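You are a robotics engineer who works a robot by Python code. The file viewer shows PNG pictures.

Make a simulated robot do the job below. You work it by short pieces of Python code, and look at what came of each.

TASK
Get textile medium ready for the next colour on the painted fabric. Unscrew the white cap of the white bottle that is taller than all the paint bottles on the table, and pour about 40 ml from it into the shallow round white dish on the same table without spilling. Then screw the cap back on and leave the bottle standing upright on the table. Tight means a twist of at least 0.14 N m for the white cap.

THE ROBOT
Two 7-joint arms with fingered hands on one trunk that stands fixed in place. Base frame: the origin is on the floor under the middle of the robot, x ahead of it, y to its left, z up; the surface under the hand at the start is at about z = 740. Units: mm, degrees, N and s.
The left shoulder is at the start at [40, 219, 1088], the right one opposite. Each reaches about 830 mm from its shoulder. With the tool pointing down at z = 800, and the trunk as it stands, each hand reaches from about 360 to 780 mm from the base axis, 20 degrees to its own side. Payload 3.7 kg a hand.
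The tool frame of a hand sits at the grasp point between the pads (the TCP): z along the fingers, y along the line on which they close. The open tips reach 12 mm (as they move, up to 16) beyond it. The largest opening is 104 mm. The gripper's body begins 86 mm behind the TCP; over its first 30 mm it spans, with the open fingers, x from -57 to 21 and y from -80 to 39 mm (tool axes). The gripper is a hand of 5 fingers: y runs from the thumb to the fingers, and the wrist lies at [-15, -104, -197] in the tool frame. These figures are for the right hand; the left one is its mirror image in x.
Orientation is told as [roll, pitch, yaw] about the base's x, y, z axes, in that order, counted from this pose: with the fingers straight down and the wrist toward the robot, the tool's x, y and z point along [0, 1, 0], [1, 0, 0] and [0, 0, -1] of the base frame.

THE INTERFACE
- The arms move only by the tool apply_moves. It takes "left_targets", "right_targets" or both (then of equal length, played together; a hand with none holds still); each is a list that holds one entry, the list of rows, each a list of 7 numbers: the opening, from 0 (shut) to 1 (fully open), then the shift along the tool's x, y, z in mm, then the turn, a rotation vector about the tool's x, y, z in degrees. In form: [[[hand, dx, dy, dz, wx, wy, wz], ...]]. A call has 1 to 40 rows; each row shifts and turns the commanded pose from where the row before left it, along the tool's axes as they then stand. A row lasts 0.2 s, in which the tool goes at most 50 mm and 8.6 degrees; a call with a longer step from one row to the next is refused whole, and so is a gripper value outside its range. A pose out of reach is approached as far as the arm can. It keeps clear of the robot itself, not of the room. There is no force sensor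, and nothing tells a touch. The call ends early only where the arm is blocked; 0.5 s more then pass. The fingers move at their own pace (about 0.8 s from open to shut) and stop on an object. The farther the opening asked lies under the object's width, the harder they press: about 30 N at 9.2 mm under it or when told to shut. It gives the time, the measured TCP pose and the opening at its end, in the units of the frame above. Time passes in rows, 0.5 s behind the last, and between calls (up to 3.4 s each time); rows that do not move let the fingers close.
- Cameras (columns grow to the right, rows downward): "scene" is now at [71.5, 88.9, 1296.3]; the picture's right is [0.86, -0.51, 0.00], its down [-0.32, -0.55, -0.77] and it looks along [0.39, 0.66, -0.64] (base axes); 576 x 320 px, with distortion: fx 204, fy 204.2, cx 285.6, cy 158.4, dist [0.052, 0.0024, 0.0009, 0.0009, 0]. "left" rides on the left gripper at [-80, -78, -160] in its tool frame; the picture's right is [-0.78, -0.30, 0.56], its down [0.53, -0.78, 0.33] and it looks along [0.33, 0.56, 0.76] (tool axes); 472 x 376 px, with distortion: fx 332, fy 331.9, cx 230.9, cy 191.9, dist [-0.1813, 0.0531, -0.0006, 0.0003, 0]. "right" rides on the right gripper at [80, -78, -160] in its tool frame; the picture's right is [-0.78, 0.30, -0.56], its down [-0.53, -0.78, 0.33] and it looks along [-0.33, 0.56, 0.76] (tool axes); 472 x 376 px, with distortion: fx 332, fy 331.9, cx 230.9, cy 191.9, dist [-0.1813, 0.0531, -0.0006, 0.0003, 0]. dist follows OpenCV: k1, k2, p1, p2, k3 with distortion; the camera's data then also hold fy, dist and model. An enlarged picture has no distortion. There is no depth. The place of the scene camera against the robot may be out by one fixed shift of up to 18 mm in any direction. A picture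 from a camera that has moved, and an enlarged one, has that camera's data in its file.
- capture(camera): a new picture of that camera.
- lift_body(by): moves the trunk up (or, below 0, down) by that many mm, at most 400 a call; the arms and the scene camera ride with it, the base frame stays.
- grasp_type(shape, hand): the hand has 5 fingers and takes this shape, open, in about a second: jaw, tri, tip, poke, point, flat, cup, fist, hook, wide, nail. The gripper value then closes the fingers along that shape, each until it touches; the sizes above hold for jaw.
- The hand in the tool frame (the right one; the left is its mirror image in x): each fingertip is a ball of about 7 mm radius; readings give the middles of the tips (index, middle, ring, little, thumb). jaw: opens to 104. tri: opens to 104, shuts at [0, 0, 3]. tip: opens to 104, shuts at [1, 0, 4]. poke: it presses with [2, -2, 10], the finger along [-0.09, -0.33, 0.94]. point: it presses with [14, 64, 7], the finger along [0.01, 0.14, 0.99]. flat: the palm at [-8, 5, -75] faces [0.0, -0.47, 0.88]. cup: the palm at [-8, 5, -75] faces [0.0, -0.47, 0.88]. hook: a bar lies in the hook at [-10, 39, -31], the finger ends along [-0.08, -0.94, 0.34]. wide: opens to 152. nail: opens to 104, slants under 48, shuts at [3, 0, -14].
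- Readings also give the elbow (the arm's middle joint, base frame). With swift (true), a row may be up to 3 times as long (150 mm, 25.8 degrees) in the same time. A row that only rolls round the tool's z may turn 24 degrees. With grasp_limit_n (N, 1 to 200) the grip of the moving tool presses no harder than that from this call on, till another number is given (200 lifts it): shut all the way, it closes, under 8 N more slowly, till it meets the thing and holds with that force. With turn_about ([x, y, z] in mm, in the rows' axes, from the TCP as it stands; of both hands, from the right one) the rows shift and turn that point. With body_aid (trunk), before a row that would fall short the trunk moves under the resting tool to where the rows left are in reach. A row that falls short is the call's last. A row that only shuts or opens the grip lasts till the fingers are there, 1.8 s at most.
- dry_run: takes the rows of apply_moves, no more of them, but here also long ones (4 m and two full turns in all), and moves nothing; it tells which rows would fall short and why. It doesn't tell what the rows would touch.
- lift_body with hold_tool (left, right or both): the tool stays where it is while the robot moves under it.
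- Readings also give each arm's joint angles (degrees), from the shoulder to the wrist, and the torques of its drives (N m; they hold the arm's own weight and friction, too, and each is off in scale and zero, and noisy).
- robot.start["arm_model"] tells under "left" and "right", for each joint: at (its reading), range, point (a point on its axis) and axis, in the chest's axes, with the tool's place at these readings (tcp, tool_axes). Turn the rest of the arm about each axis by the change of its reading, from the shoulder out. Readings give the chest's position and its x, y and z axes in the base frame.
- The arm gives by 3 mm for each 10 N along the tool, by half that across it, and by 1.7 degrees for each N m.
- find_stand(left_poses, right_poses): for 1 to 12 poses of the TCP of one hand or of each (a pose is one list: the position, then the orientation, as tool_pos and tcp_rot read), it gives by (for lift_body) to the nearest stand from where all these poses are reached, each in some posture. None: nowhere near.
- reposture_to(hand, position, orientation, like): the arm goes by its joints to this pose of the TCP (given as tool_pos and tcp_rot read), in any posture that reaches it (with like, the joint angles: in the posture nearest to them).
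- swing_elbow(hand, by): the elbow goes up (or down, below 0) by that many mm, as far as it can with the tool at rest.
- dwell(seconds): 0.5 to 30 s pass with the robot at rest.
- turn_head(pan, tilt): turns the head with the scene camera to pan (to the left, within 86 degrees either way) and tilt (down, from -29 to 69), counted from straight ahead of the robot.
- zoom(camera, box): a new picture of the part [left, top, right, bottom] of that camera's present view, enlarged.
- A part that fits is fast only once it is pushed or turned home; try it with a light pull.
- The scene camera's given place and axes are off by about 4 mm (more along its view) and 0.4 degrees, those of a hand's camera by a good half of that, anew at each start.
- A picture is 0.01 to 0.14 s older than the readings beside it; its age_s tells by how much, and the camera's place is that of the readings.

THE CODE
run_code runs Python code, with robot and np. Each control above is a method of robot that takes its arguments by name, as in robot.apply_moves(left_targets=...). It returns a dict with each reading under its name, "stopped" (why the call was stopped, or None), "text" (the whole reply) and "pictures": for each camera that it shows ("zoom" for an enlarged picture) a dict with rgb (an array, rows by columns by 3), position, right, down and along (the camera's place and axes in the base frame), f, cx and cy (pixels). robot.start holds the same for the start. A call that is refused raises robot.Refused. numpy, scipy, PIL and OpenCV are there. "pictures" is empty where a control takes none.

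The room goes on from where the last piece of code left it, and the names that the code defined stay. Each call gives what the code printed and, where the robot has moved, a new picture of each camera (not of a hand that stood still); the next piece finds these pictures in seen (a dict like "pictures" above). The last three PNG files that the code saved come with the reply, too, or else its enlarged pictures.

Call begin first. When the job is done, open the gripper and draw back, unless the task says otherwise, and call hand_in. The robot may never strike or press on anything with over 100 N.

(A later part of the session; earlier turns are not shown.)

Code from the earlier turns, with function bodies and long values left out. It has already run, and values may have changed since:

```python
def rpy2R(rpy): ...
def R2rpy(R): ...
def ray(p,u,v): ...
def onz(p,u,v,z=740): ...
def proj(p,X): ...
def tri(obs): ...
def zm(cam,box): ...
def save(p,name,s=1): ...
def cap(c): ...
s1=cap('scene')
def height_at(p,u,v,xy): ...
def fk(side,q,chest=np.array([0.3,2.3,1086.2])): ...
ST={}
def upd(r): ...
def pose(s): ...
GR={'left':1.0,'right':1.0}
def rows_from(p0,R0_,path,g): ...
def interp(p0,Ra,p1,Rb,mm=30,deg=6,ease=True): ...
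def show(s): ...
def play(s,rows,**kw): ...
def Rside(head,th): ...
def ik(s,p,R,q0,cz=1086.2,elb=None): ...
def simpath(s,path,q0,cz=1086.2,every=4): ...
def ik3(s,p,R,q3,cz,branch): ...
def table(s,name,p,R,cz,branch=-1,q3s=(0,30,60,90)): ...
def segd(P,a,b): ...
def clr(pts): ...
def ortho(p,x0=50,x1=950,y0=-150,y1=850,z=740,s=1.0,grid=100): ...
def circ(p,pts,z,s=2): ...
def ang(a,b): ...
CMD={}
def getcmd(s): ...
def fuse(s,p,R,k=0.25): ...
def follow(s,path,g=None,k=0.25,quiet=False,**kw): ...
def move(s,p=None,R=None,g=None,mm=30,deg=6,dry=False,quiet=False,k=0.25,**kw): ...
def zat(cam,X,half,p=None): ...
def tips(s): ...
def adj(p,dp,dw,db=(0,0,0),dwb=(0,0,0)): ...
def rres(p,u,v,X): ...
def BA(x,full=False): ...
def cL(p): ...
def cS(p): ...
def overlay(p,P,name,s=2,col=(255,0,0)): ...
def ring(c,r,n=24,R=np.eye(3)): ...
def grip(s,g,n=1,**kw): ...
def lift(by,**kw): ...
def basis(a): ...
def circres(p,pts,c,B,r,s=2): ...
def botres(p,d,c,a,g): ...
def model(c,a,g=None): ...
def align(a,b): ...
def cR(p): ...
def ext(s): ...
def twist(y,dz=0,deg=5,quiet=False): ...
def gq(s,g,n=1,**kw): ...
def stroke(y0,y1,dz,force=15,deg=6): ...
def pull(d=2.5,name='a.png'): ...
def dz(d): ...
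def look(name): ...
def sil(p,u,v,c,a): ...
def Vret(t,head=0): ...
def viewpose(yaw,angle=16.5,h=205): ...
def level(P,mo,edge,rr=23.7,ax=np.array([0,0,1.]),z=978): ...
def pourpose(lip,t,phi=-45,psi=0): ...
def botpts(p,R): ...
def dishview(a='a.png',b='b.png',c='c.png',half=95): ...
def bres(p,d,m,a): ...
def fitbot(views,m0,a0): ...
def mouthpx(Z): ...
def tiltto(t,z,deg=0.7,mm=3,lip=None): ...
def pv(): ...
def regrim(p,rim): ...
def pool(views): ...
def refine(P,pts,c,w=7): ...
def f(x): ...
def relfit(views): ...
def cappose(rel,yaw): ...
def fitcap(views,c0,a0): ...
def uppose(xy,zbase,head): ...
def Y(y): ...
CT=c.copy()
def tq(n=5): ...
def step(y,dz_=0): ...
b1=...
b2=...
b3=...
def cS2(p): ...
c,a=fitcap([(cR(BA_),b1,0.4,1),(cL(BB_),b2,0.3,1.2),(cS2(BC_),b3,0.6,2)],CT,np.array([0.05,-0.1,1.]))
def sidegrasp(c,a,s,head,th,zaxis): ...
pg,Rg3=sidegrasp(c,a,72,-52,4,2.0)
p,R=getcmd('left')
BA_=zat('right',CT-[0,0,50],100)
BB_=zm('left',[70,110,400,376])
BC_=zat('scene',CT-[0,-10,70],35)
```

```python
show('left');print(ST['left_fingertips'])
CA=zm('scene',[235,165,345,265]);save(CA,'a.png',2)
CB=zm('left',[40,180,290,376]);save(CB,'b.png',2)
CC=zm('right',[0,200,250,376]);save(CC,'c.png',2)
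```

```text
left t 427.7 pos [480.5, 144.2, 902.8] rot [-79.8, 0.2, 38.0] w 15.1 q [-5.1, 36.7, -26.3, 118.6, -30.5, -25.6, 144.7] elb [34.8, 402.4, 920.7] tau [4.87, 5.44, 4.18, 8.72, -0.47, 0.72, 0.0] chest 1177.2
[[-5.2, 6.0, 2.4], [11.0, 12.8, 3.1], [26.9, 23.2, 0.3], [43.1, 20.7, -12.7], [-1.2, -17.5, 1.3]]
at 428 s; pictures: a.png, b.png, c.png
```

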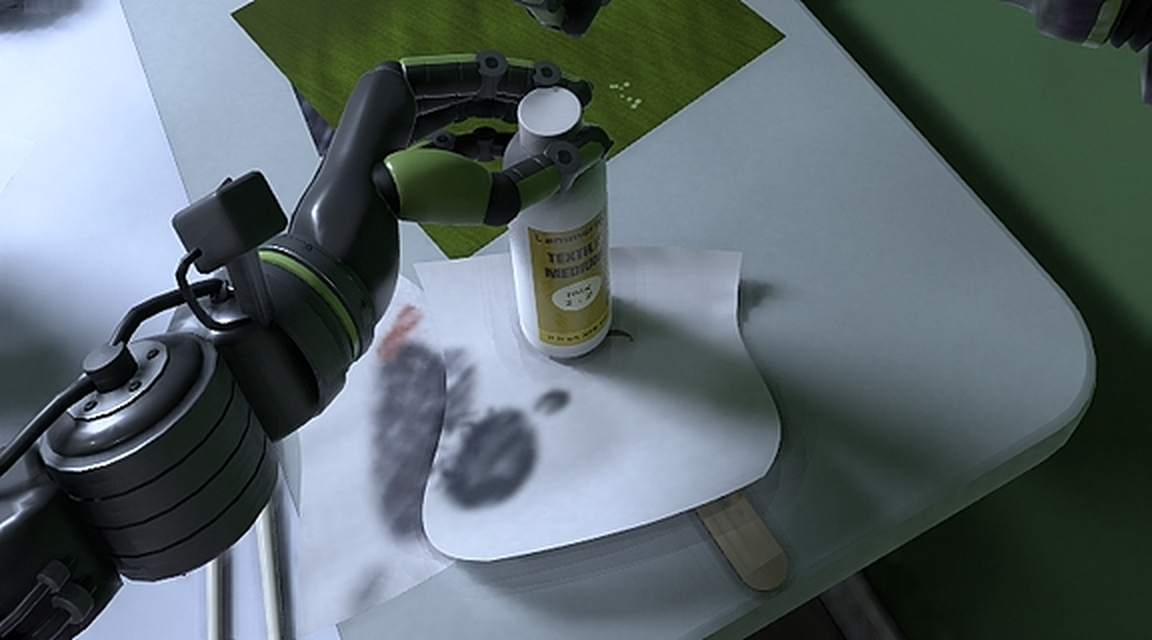

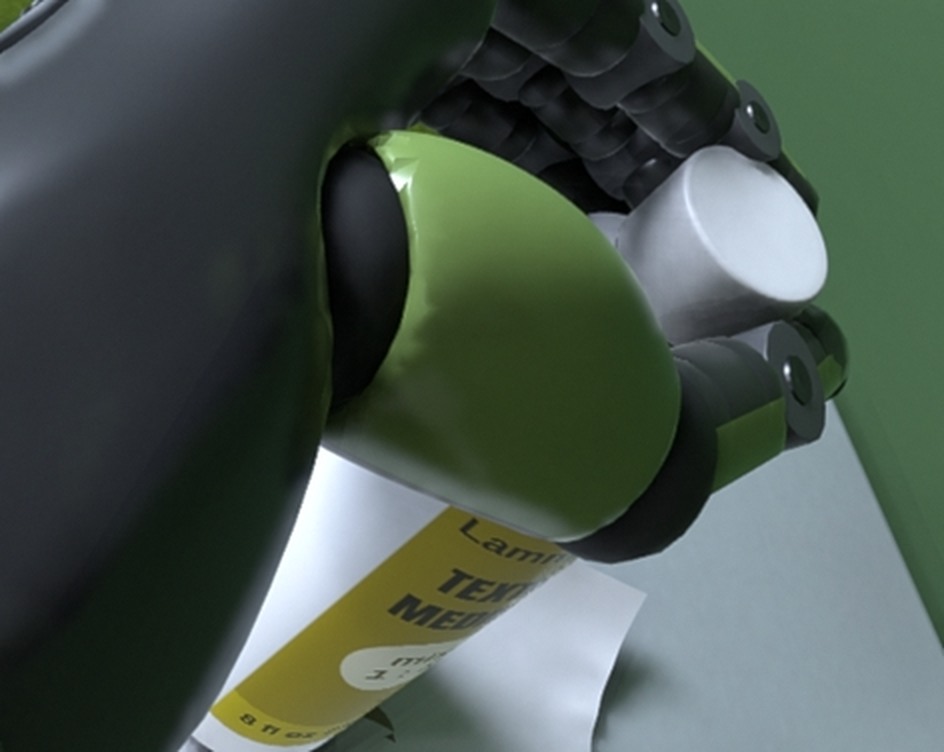

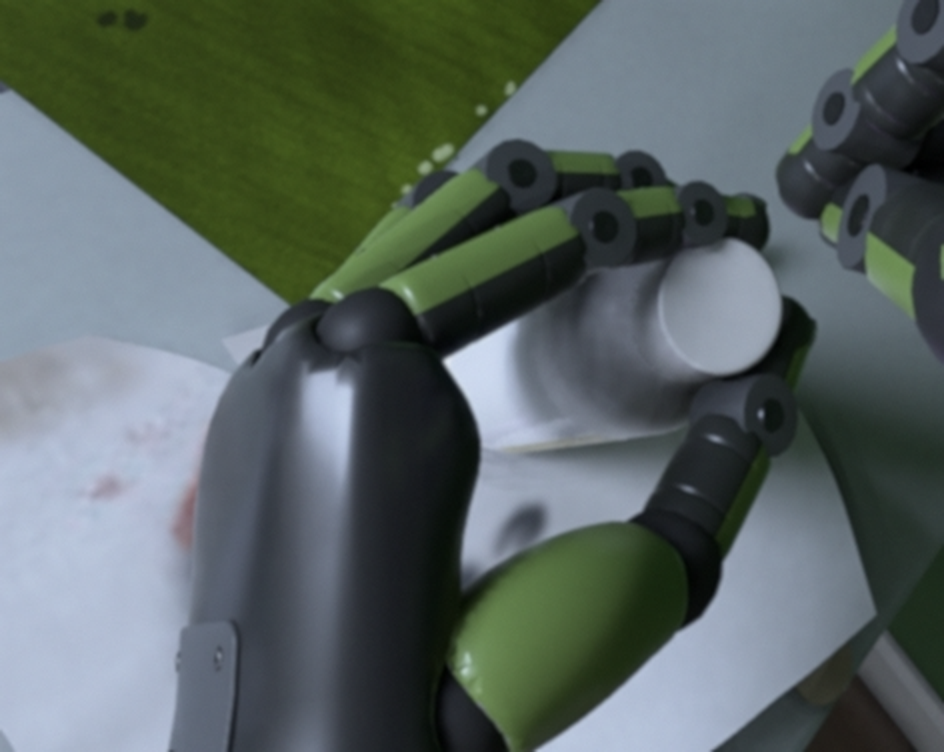

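```python
ca_=dict(top=[(517,113),(549,87),(582,112),(549,137)],l1=[(527,227),(560,232),(600,217)],l2=[(538,340),(565,346),(600,335)])
cb_=dict(top=[(683,180),(700,150),(730,147),(790,190),(826,260),(812,298),(770,293),(710,245)],l1=[(450,506)],l2=[(210,712),(240,742)])
cc_=dict(top=[(657,305),(675,255),(720,237),(765,260),(782,310),(765,360),(720,378),(675,355)])
c,a=fitcap([(cS2(CA),ca_,0.6,2),(cL(CB),cb_,0.3,1.2),(cR(CC),cc_,0.4,1)],np.array([475,150,917.]),np.array([0,0,1.]))
print('base',c-177*a)
p,R=pose('left');print(R.T@(c-p))
for q in tips('left'):
    w=q-c;t=w@a;print('  ',round(t,1),(R.T@(w-t*a)),np.linalg.norm(w-t*a).round(1))
overlay(cS2(CA),model(c,a),'a.png')
S9=cap('scene')
save(np.hstack([ortho(cS(s1),250,620,-150,330,s=1.5,grid=50),ortho(cS(S9),250,620,-150,330,s=1.5,grid=50)]),'b.png')
```

```text
chi2 52.9 38 top [467.22 153.73 917.7 ] tilt [0.03 3.72] [-1.7  -0.26 -0.65 -0.05 -0.56  0.04  0.29  0.26  0.59]
base [467.13 142.23 741.07]
[-11.87  -4.65 -18.08]
   -10.7 [-3.79 11.05 18.04] 21.5
   -26.4 [-2.84 18.43 15.18] 24.0
   -40.9 [-1.01 29.36  9.11] 30.8
   -53.8 [ 2.63 27.34 -6.82] 28.3
   -15.3 [ -4.18 -12.29  15.92] 20.5
at 428 s; pictures: a.png, b.png
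```

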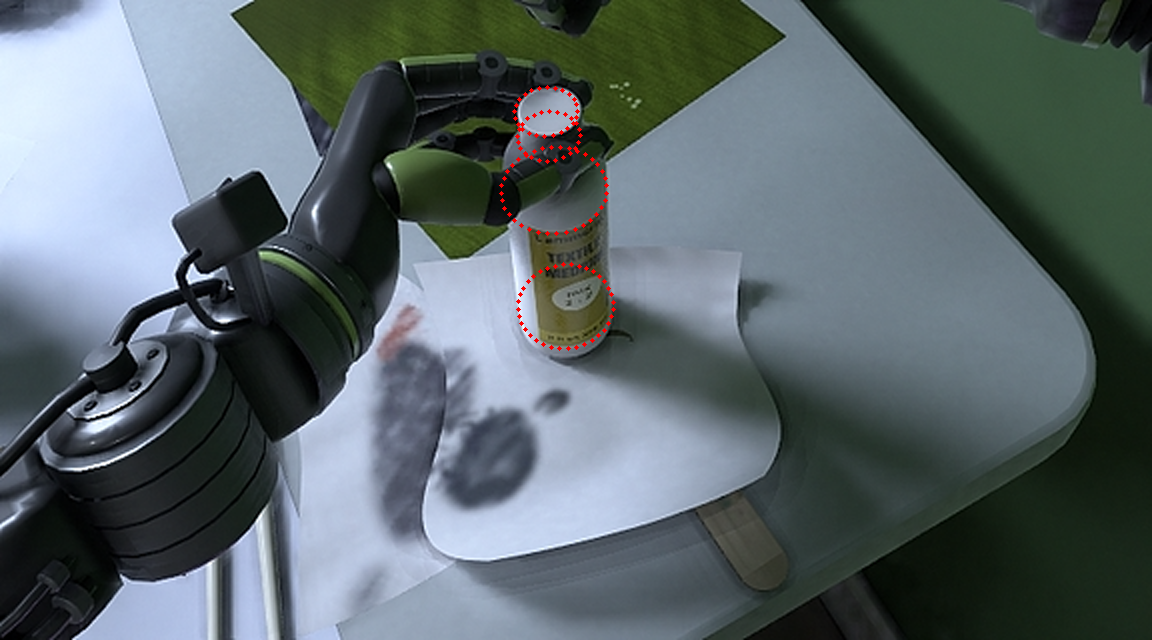

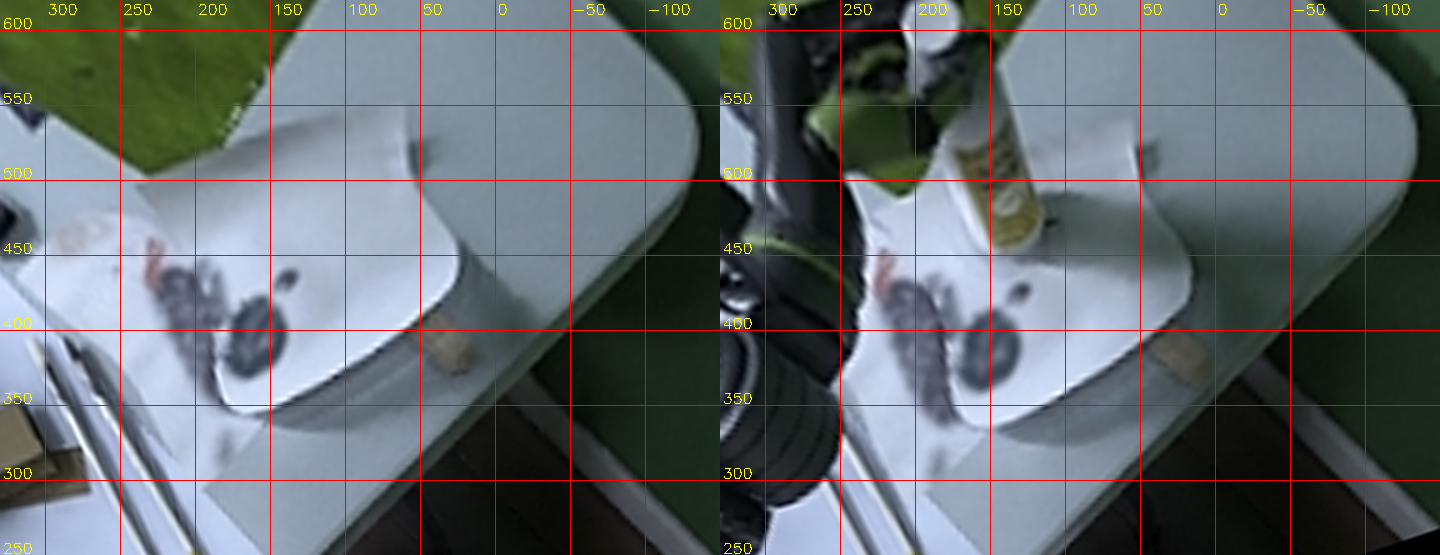

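```python
CMD['left']=pose('left')
move('right',[470,146,990],Y(-22),g=0.6,mm=10,k=0.2)
for g in(0.2,0.3,0.45,0.7,1.0): gq('left',g)
show('left');upd(robot.dwell(seconds=1))
CA=zm('scene',[235,165,345,265]);save(CA,'a.png',2)
CB=zm('left',[40,180,290,376]);save(CB,'b.png',2)
CC=zat('right',[467,145,860],75);save(CC,'c.png',2)
```

```text
right t 429.9 pos [470.8, 145.7, 989.8] rot [-0.1, 0.0, -21.8] w 62.3 q [92.5, -13.8, -90.7, 75.7, -122.3, 102.1, -72.3] elb [346.1, -125.2, 1192.2] tau [12.3, 1.64, 4.48, 0.49, -0.52, 0.38, 0.03] chest 1177.2
left t 435.1 pos [480.4, 144.2, 902.8] rot [-79.9, 0.4, 38.0] w 101.5 q [-5.1, 36.7, -26.3, 118.6, -30.4, -25.7, 144.8] elb [34.8, 402.4, 920.7] tau [5.8, 5.65, 4.35, 8.73, -0.51, 0.59, -0.08] chest 1177.2
at 436 s; pictures: scene, right, left, a.png, b.png, c.png
```

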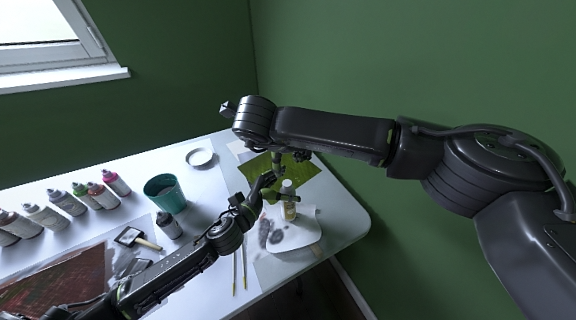

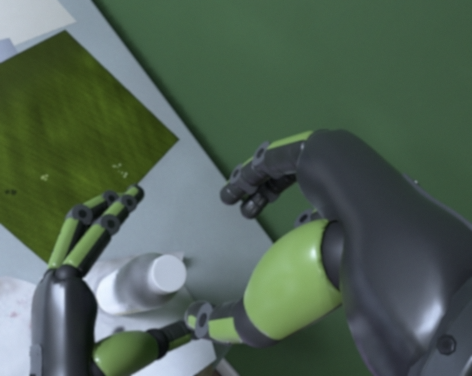

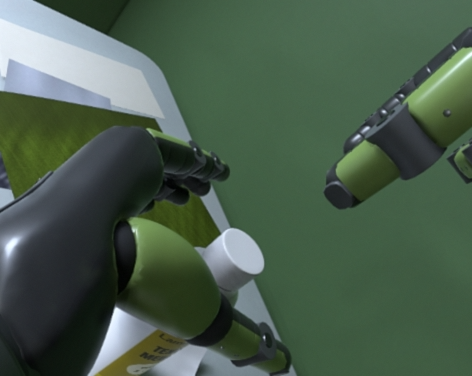

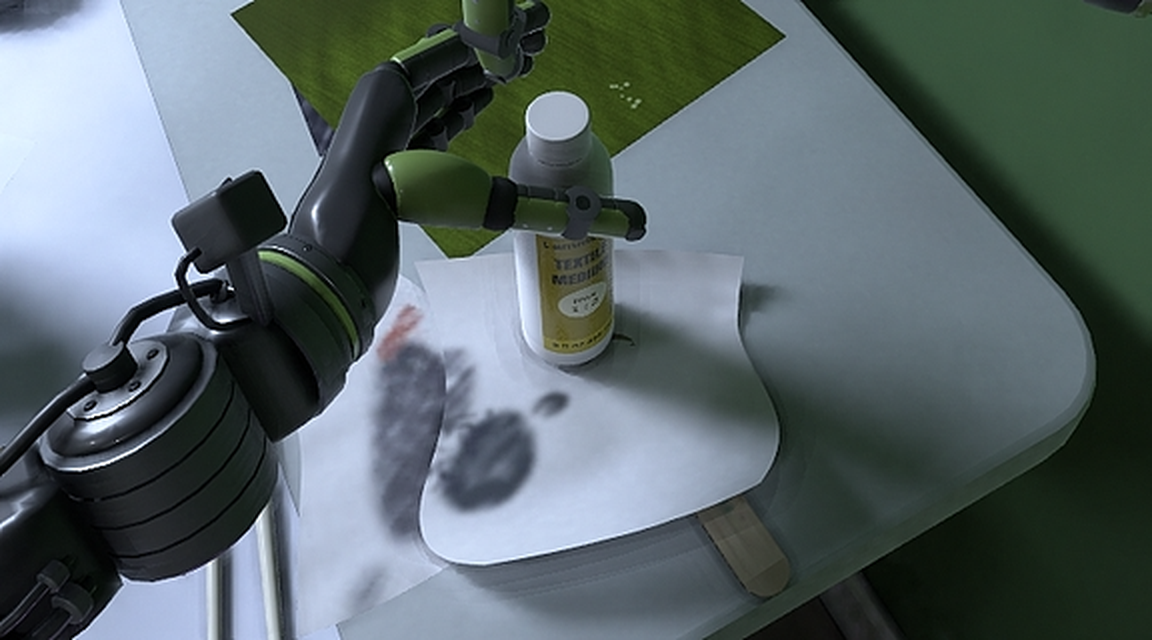

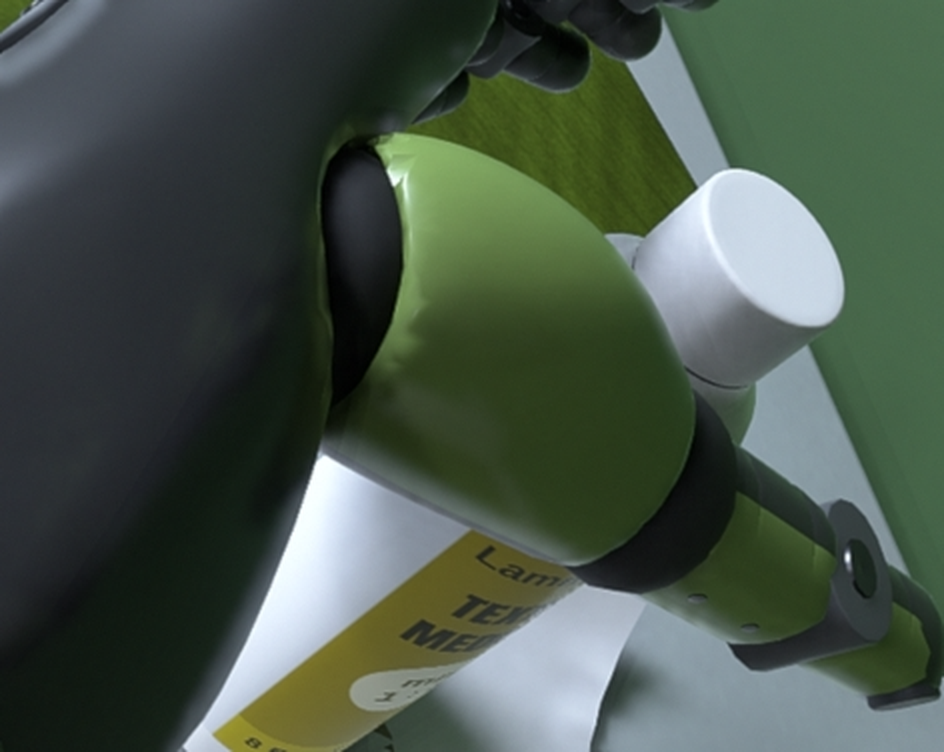

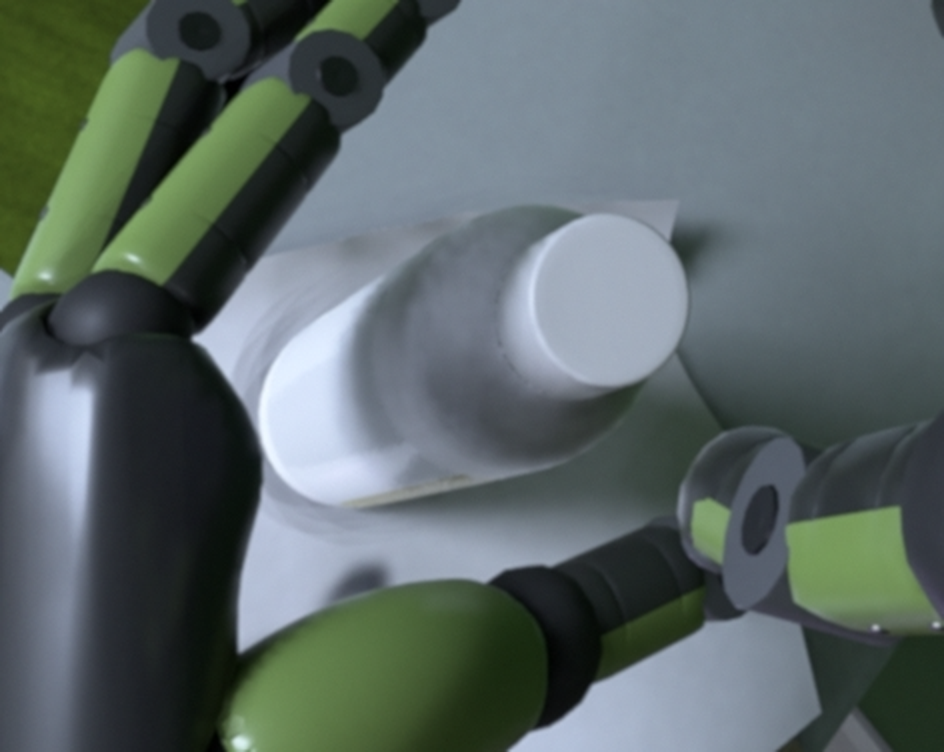

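```python
ca_=dict(top=[(526,117),(557,91),(590,116),(557,141)],cb=[(530,150),(558,165),(585,155)],l2=[(544,347),(570,354),(603,342)])
cb_=dict(top=[(700,200),(715,173),(745,169),(805,210),(843,285),(828,322),(785,317),(727,268)],cb=[(634,268),(642,243),(690,372),(725,386),(750,384)],l1=[(474,530)],l2=[(213,737)])
cc_=dict(top=[(530,290),(550,235),(602,212),(662,238),(690,300),(668,362),(612,387),(555,355)],cb=[(499,320),(508,280),(515,370),(550,393)],l1=[(468,477)],l2=[(342,505)])
c,a=fitcap([(cS2(CA),ca_,0.6,2),(cL(CB),cb_,0.3,1.2),(cR(CC),cc_,0.4,1)],np.array([467,150,917.]),np.array([0,0,1.]))
print('base',c-177*a)
pg,Rg3=sidegrasp(c,a,72,-52,4,1.5);print(pg,R2rpy(Rg3),'wrist',pg+Rg3@[15,-104,-197])
t=move('left',pg,Rg3,dry=True)
q=simpath('left',interp(*getcmd('left'),pg,Rg3),ST['left_joint angles'],cz=1177)
overlay(cR(CC),model(c,a),'a.png');overlay(cS2(CA),model(c,a),'b.png')
```

```text
chi2 41.0 48 top [467.64 147.82 916.39] tilt [0.73 3.15] [ 0.13 -0.34 -0.26  0.73  0.23  1.52 -0.53  0.47 -0.63]
base [465.4  138.11 739.67]
[465.81 145.05 844.56] [-88.03   2.51  37.96] wrist [262.19 236.57 840.89]
every row is in reach
left fingertips at the last pose, as now bent (base frame): [[513.0, 177.0, 848.0], [513.0, 177.0, 831.0], [511.0, 181.0, 815.0], [496.0, 194.0, 800.0], [419.0, 106.0, 847.0]]
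0 [ -6.  35. -25. 117. -32. -23. 146.] err 0.0 elb [ 29. 394. 913.] wr [275. 235. 914.]
4 [-15.  16. -11. 105. -42.   1. 145.] err 0.0 elb [-21. 305. 878.] wr [262. 236. 841.]
at 436 s; pictures: scene, a.png, b.png
```

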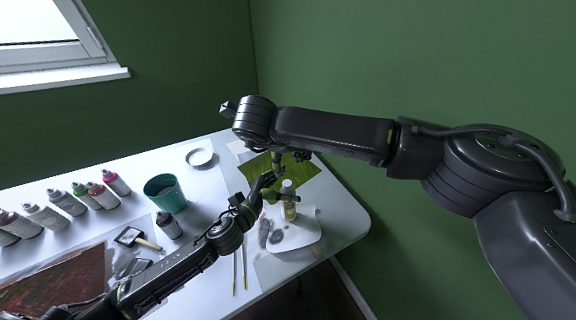

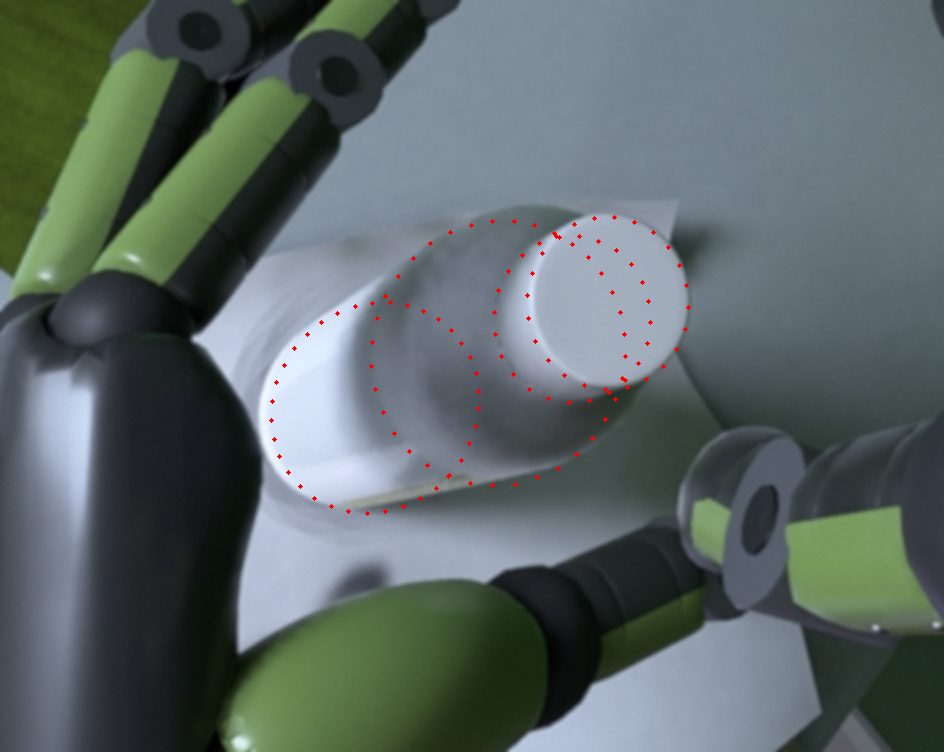

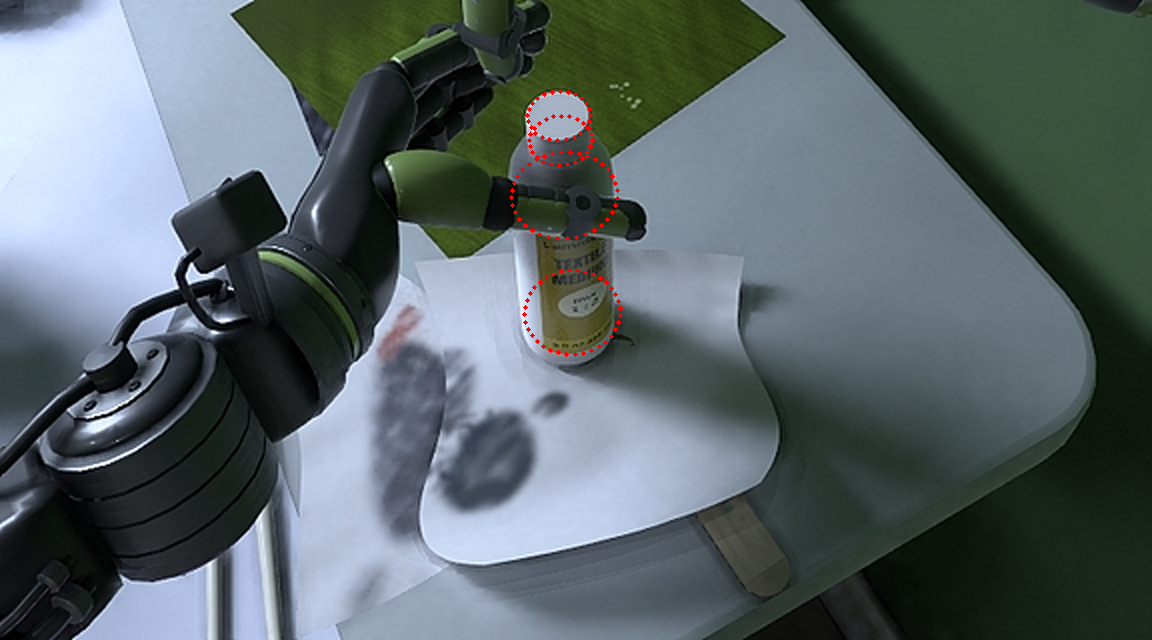

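```python
CB0,AB0=c.copy(),a.copy()
pg,Rg3=sidegrasp(c,a,70,-42,7,1.5);print(pg,R2rpy(Rg3),'wrist',pg+Rg3@[15,-104,-197])
q=simpath('left',interp(*getcmd('left'),pg,Rg3),ST['left_joint angles'],cz=1177)
move('left',pg+[0,0,50],Rg3,mm=8,deg=3,k=0.2)
move('left',pg,Rg3,mm=10,k=0.2);grip('left',0.64)
move('right',[c[0],c[1],950],Y(30),k=0.1)
DA=zat('right',c-[0,0,50],90);overlay(cR(DA),np.vstack([model(c,a),tips('left')]),'a.png')
DB=zm('left',[70,110,400,376]);overlay(cL(DB),np.vstack([model(c,a),tips('left')]),'b.png')
DD=zat('scene',c-[0,0,70],30);overlay(cS2(DD),np.vstack([model(c,a),tips('left')]),'c.png')
```

```text
[465.65 144.98 846.65] [-84.57   2.82  47.96] wrist [249.51 200.25 855.48]
0 [-12.  25. -21. 114. -41. -21. 147.] err 0.0 elb [ -0. 349. 891.] wr [262. 218. 889.]
1 [-17.  11. -13. 110. -52. -12. 148.] err 0.0 elb [-34. 276. 874.] wr [249. 200. 856.]
left t 437.7 pos [464.6, 144.4, 896.8] rot [-84.0, 2.9, 47.8] w 101.5 q [-13.7, 22.3, -20.7, 119.9, -43.2, -27.4, 146.7] elb [-11.5, 334.8, 884.6] tau [4.23, 2.92, 2.42, 9.25, -0.53, 0.77, -0.08] chest 1177.2
left t 439.6 pos [464.3, 145.3, 846.4] rot [-84.3, 2.8, 48.2] w 101.5 q [-17.5, 11.3, -13.1, 110.3, -51.5, -13.1, 147.3] elb [-34.3, 278.6, 877.4] tau [3.91, 1.06, 0.94, 9.81, -0.38, 0.67, -0.09] chest 1176.7
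left t 440.9 pos [464.4, 145.0, 846.8] rot [-84.3, 2.8, 48.2] w 65.8 q [-17.5, 11.3, -13.2, 110.4, -51.5, -13.2, 147.3] elb [-34.3, 278.6, 877.4] tau [3.94, 1.6, 1.14, 10.18, -0.29, 0.65, -0.04] chest 1176.7
[[-5.6, 39.8, 4.1], [11.2, 39.6, 3.9], [27.0, 41.1, 1.6], [42.0, 41.9, -14.0], [-0.2, -40.7, 3.0]]
right t 443.5 pos [468.2, 147.6, 948.8] rot [-0.1, 0.0, 30.3] w 62.3 q [89.2, 2.1, -94.3, 91.0, -124.7, 68.2, -113.2] elb [357.7, -209.2, 1170.8] tau [12.79, 0.97, 5.37, 1.19, -0.53, -0.53, 0.01] chest 1176.2
at 444 s; pictures: scene, right, left, a.png, b.png, c.png
```

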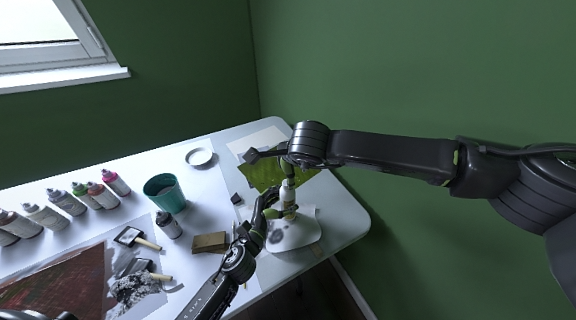

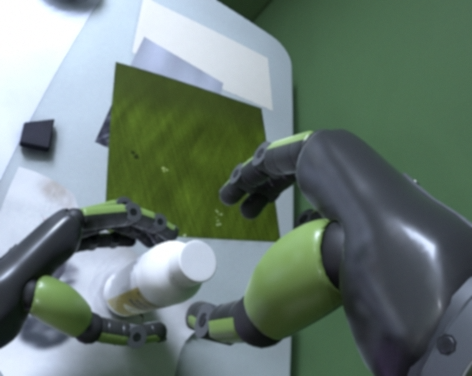

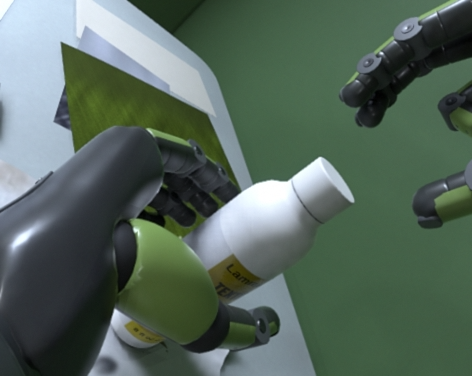

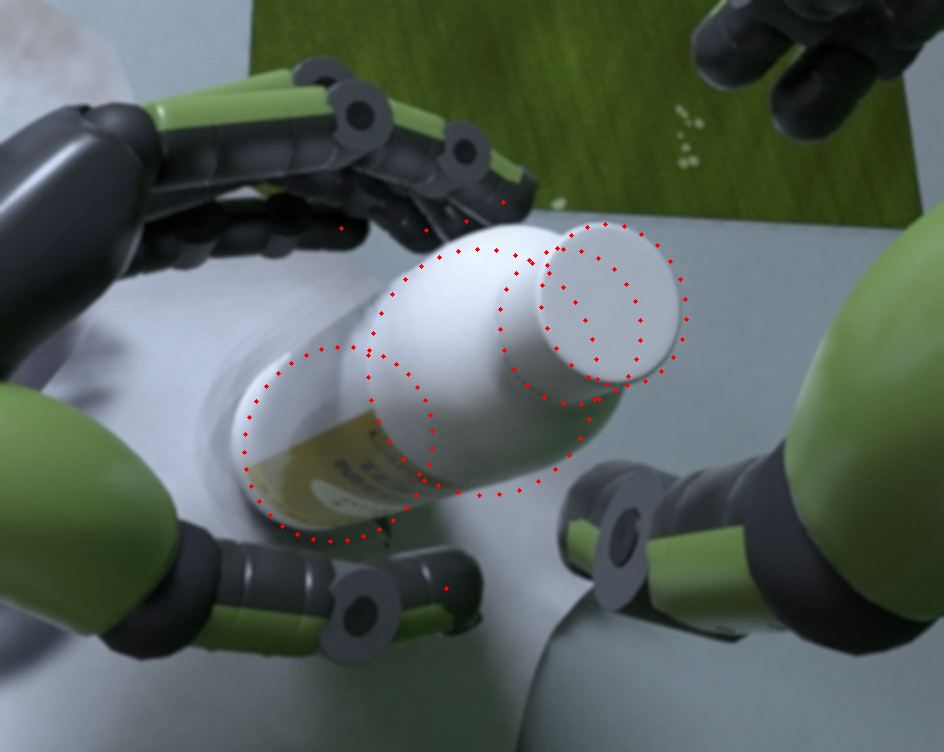

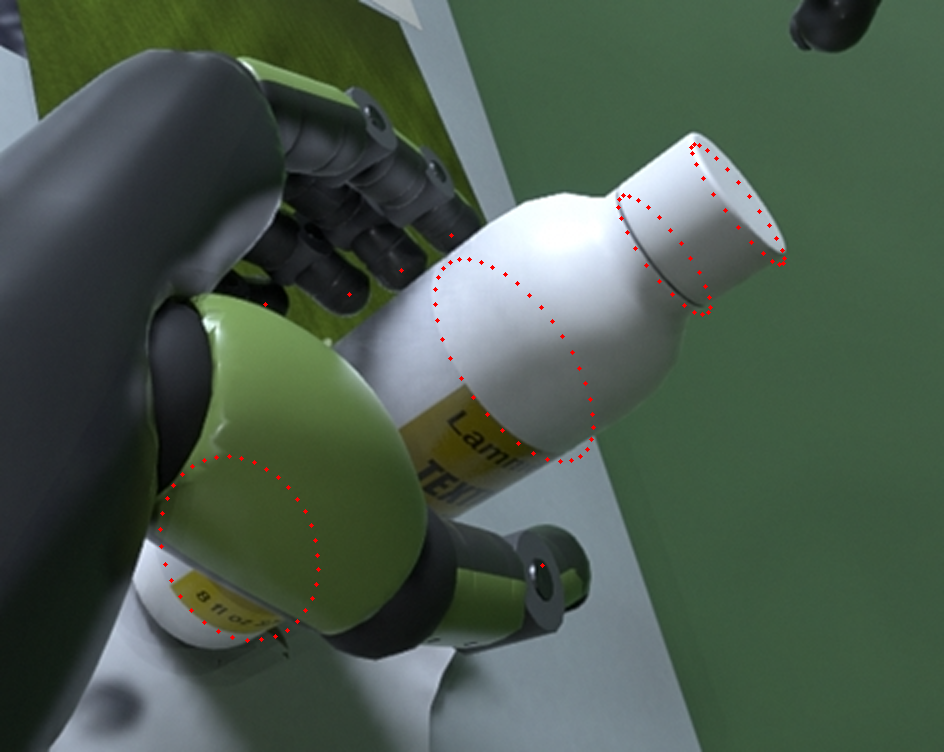

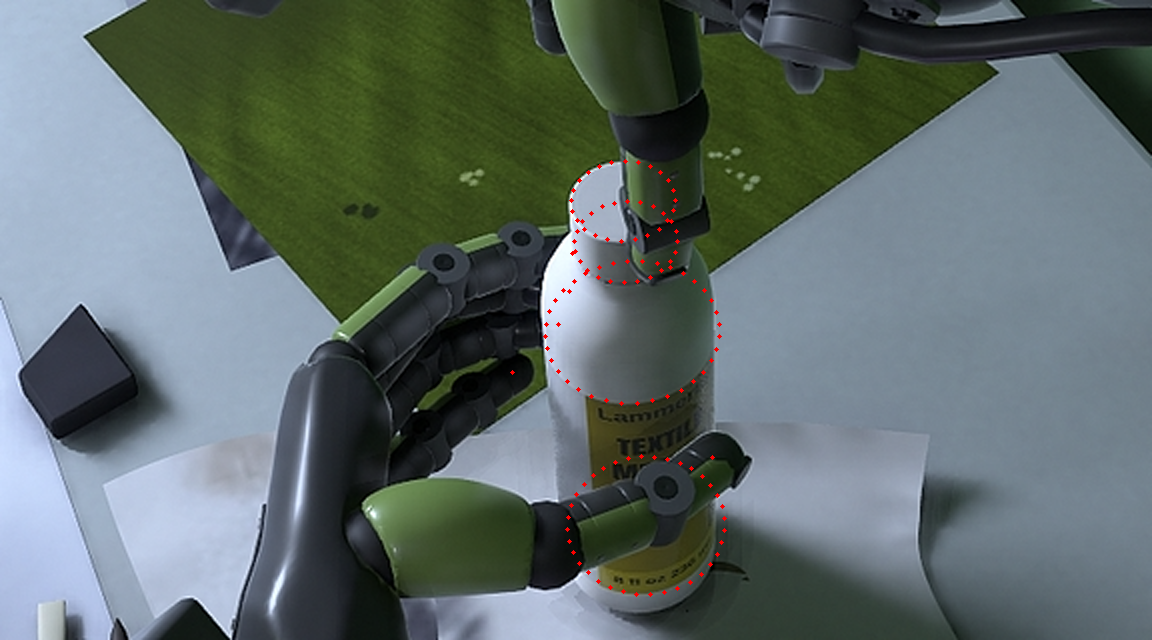

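```python
p,R=getcmd('left');move('left',p+R[:,1]*1.3-R[:,2]*0.5,k=0,quiet=True)
gq('left',0.0,1,grasp_limit_n=6);grip('left',0.0,2,grasp_limit_n=30)
DA=zat('right',c-[0,0,50],90);overlay(cR(DA),np.vstack([model(c,a),tips('left')]),'a.png')
DB=zm('left',[70,110,400,376]);overlay(cL(DB),np.vstack([model(c,a),tips('left')]),'b.png')
GAP0=zm('left',[270,165,350,229]);save(GAP0,'c.png',2)
```

```text
left t 446.5 pos [465.2, 144.7, 845.7] rot [-84.2, 2.9, 48.2] w 36.4 q [-17.3, 11.7, -13.3, 110.5, -51.1, -13.6, 147.2] elb [-33.9, 278.3, 873.3] tau [3.76, 1.75, 0.55, 10.18, -0.24, 0.76, -0.04] chest 1176.2
[[-6.6, 25.3, 3.9], [10.9, 28.3, 4.7], [27.3, 26.6, 0.2], [43.1, 23.2, -11.5], [-1.0, -27.7, 2.6]]
at 446 s; pictures: scene, left, a.png, b.png, c.png
```

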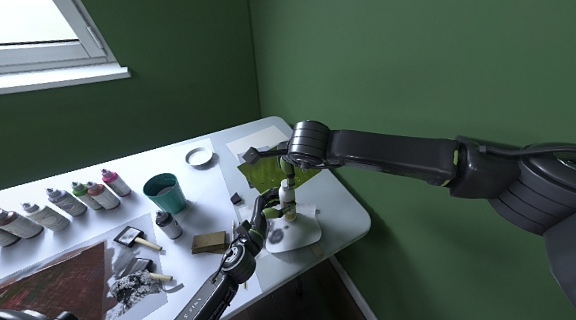

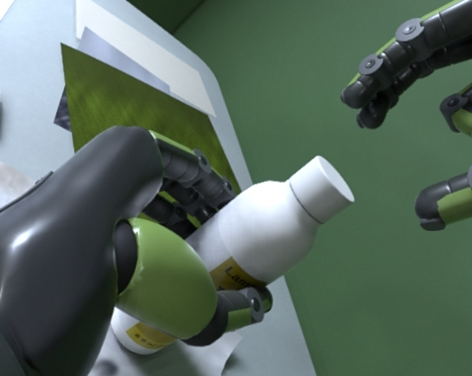

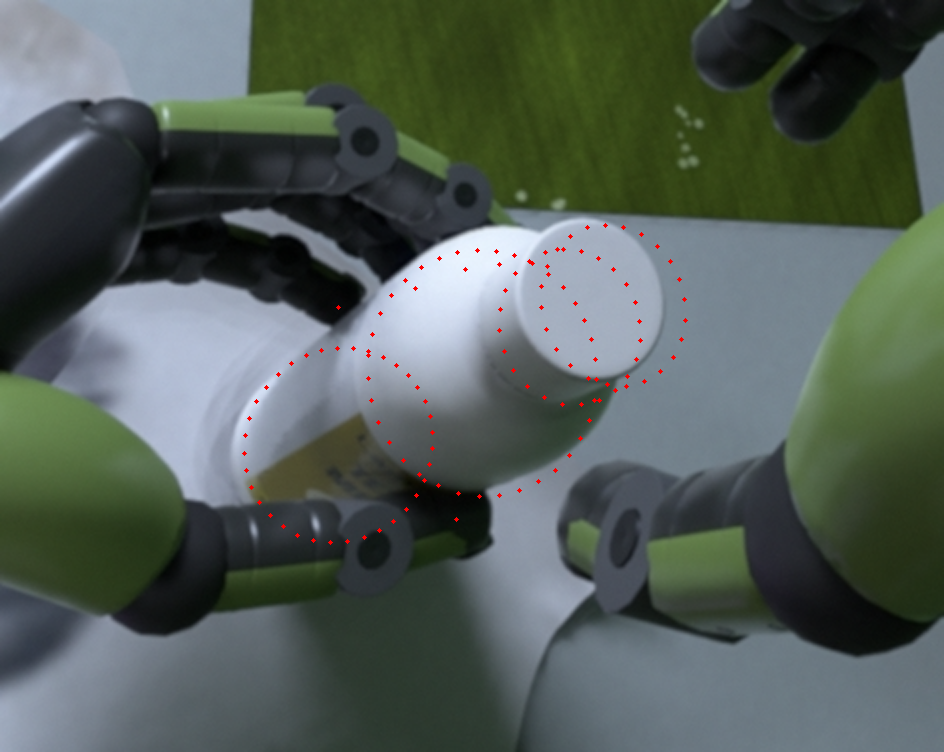

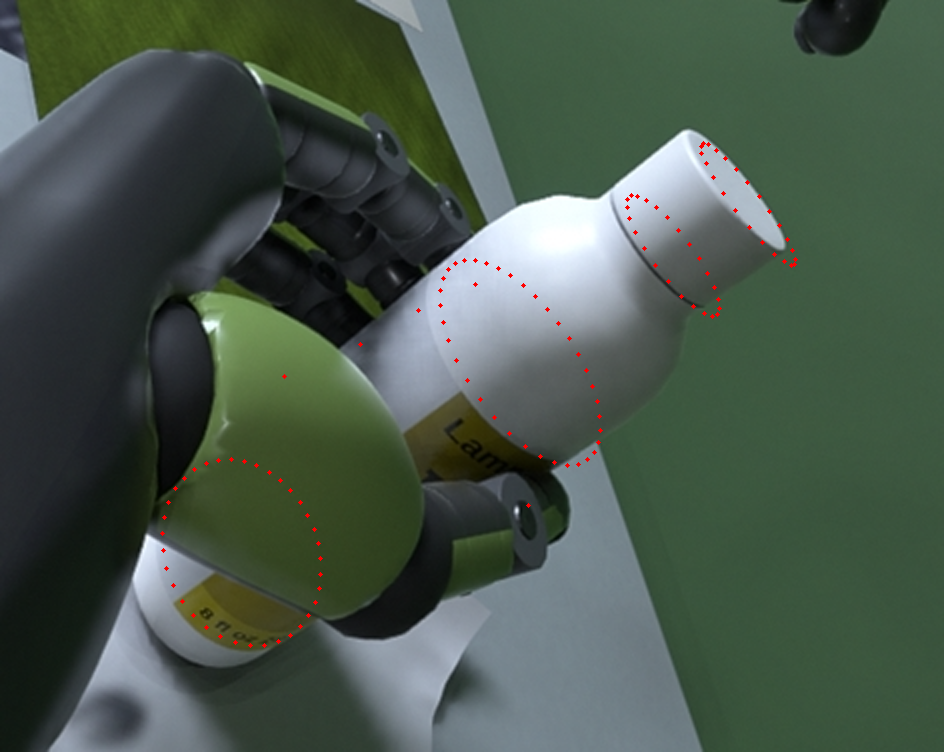

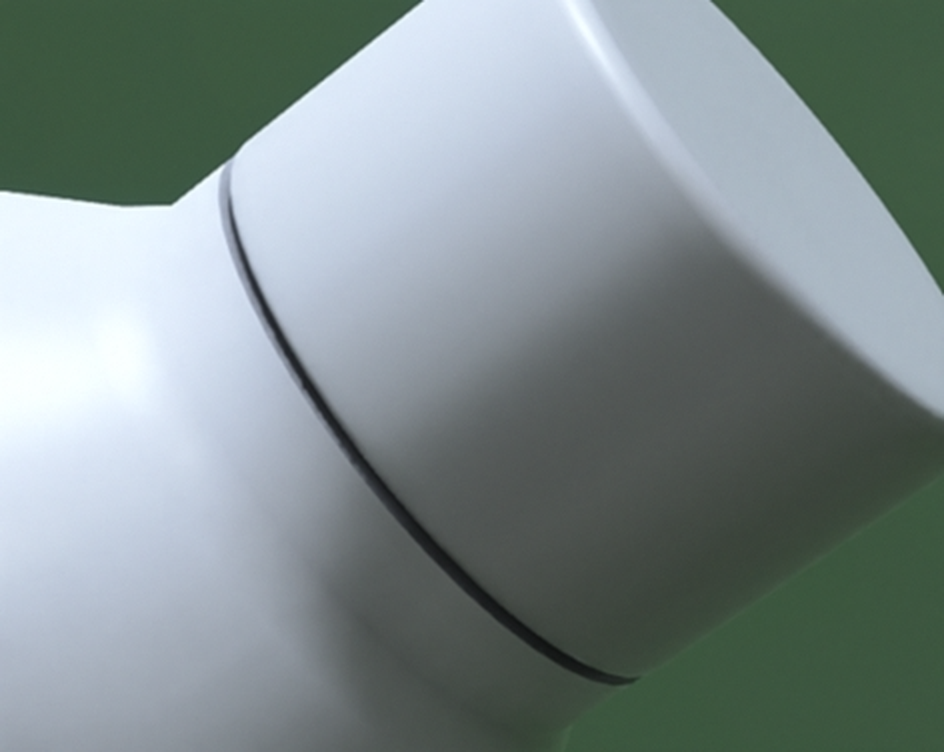

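```python
da=dict(top=[(515,290),(535,238),(583,217),(640,243),(663,305),(643,358),(593,380),(538,350)],cb=[(480,320),(495,372),(535,398)],l1=[(362,413),(380,450),(405,473)],l2=[(250,480),(258,497)])
db=dict(top=[(687,130),(686,150),(712,195),(750,233),(782,250),(783,230),(748,180),(712,143)],cb=[(611,195),(622,228),(660,277),(703,307)],l1=[(462,393),(500,438),(545,464)],l2=[(175,603),(195,630),(240,650)])
c,a=fitcap([(cR(DA),da,0.4,0.8),(cL(DB),db,0.3,1.2)],CB0,AB0)
Qb=align(np.array([0,0,1.]),a)
def Y(y): return Qb@rpy2R([0,0,y])
CT=c.copy();AX=a.copy()
move('right',CT+a*22,Y(50),k=0.1,quiet=True)
move('right',CT-a*6.5,Y(50),mm=8,k=0.1);grip('right',0.36)
AD=zat('right',CT,60);overlay(cR(AD),np.vstack([model(CT,AX),tips('right')]),'a.png')
AE=zat('left',CT-[0,0,30],95);overlay(cL(AE),np.vstack([model(CT,AX),tips('right')]),'b.png')
cc=cap('right');save(cc,'c.png',2)
```

```text
chi2 24.9 40 top [463.87 151.53 916.74] tilt [-0.45  5.04] [-0.51 -0.11 -0.34  0.82  0.3   1.68]
right t 449.5 pos [462.8, 151.1, 910.3] rot [-3.4, 3.8, 49.8] w 62.3 q [86.6, 1.8, -97.2, 85.9, -117.5, 57.9, -137.9] elb [358.8, -204.0, 1152.9] tau [13.07, 0.37, 5.29, 1.45, -0.36, -0.74, 0.03] chest 1176.2
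right t 450.6 pos [462.8, 151.0, 910.4] rot [-3.4, 3.8, 49.7] w 36.3 q [86.6, 1.8, -97.2, 85.9, -117.5, 57.9, -137.9] elb [356.8, -209.0, 1155.4] tau [13.41, -0.66, 5.74, 0.74, -0.35, -0.7, -0.01] chest 1176.2
[[8.8, 26.0, 3.6], [-9.3, 26.5, 4.3], [-24.6, -7.2, -55.1], [-36.2, -7.4, -62.3], [-0.1, -25.9, 2.7]]
at 451 s; pictures: scene, right, a.png, b.png, c.png
```

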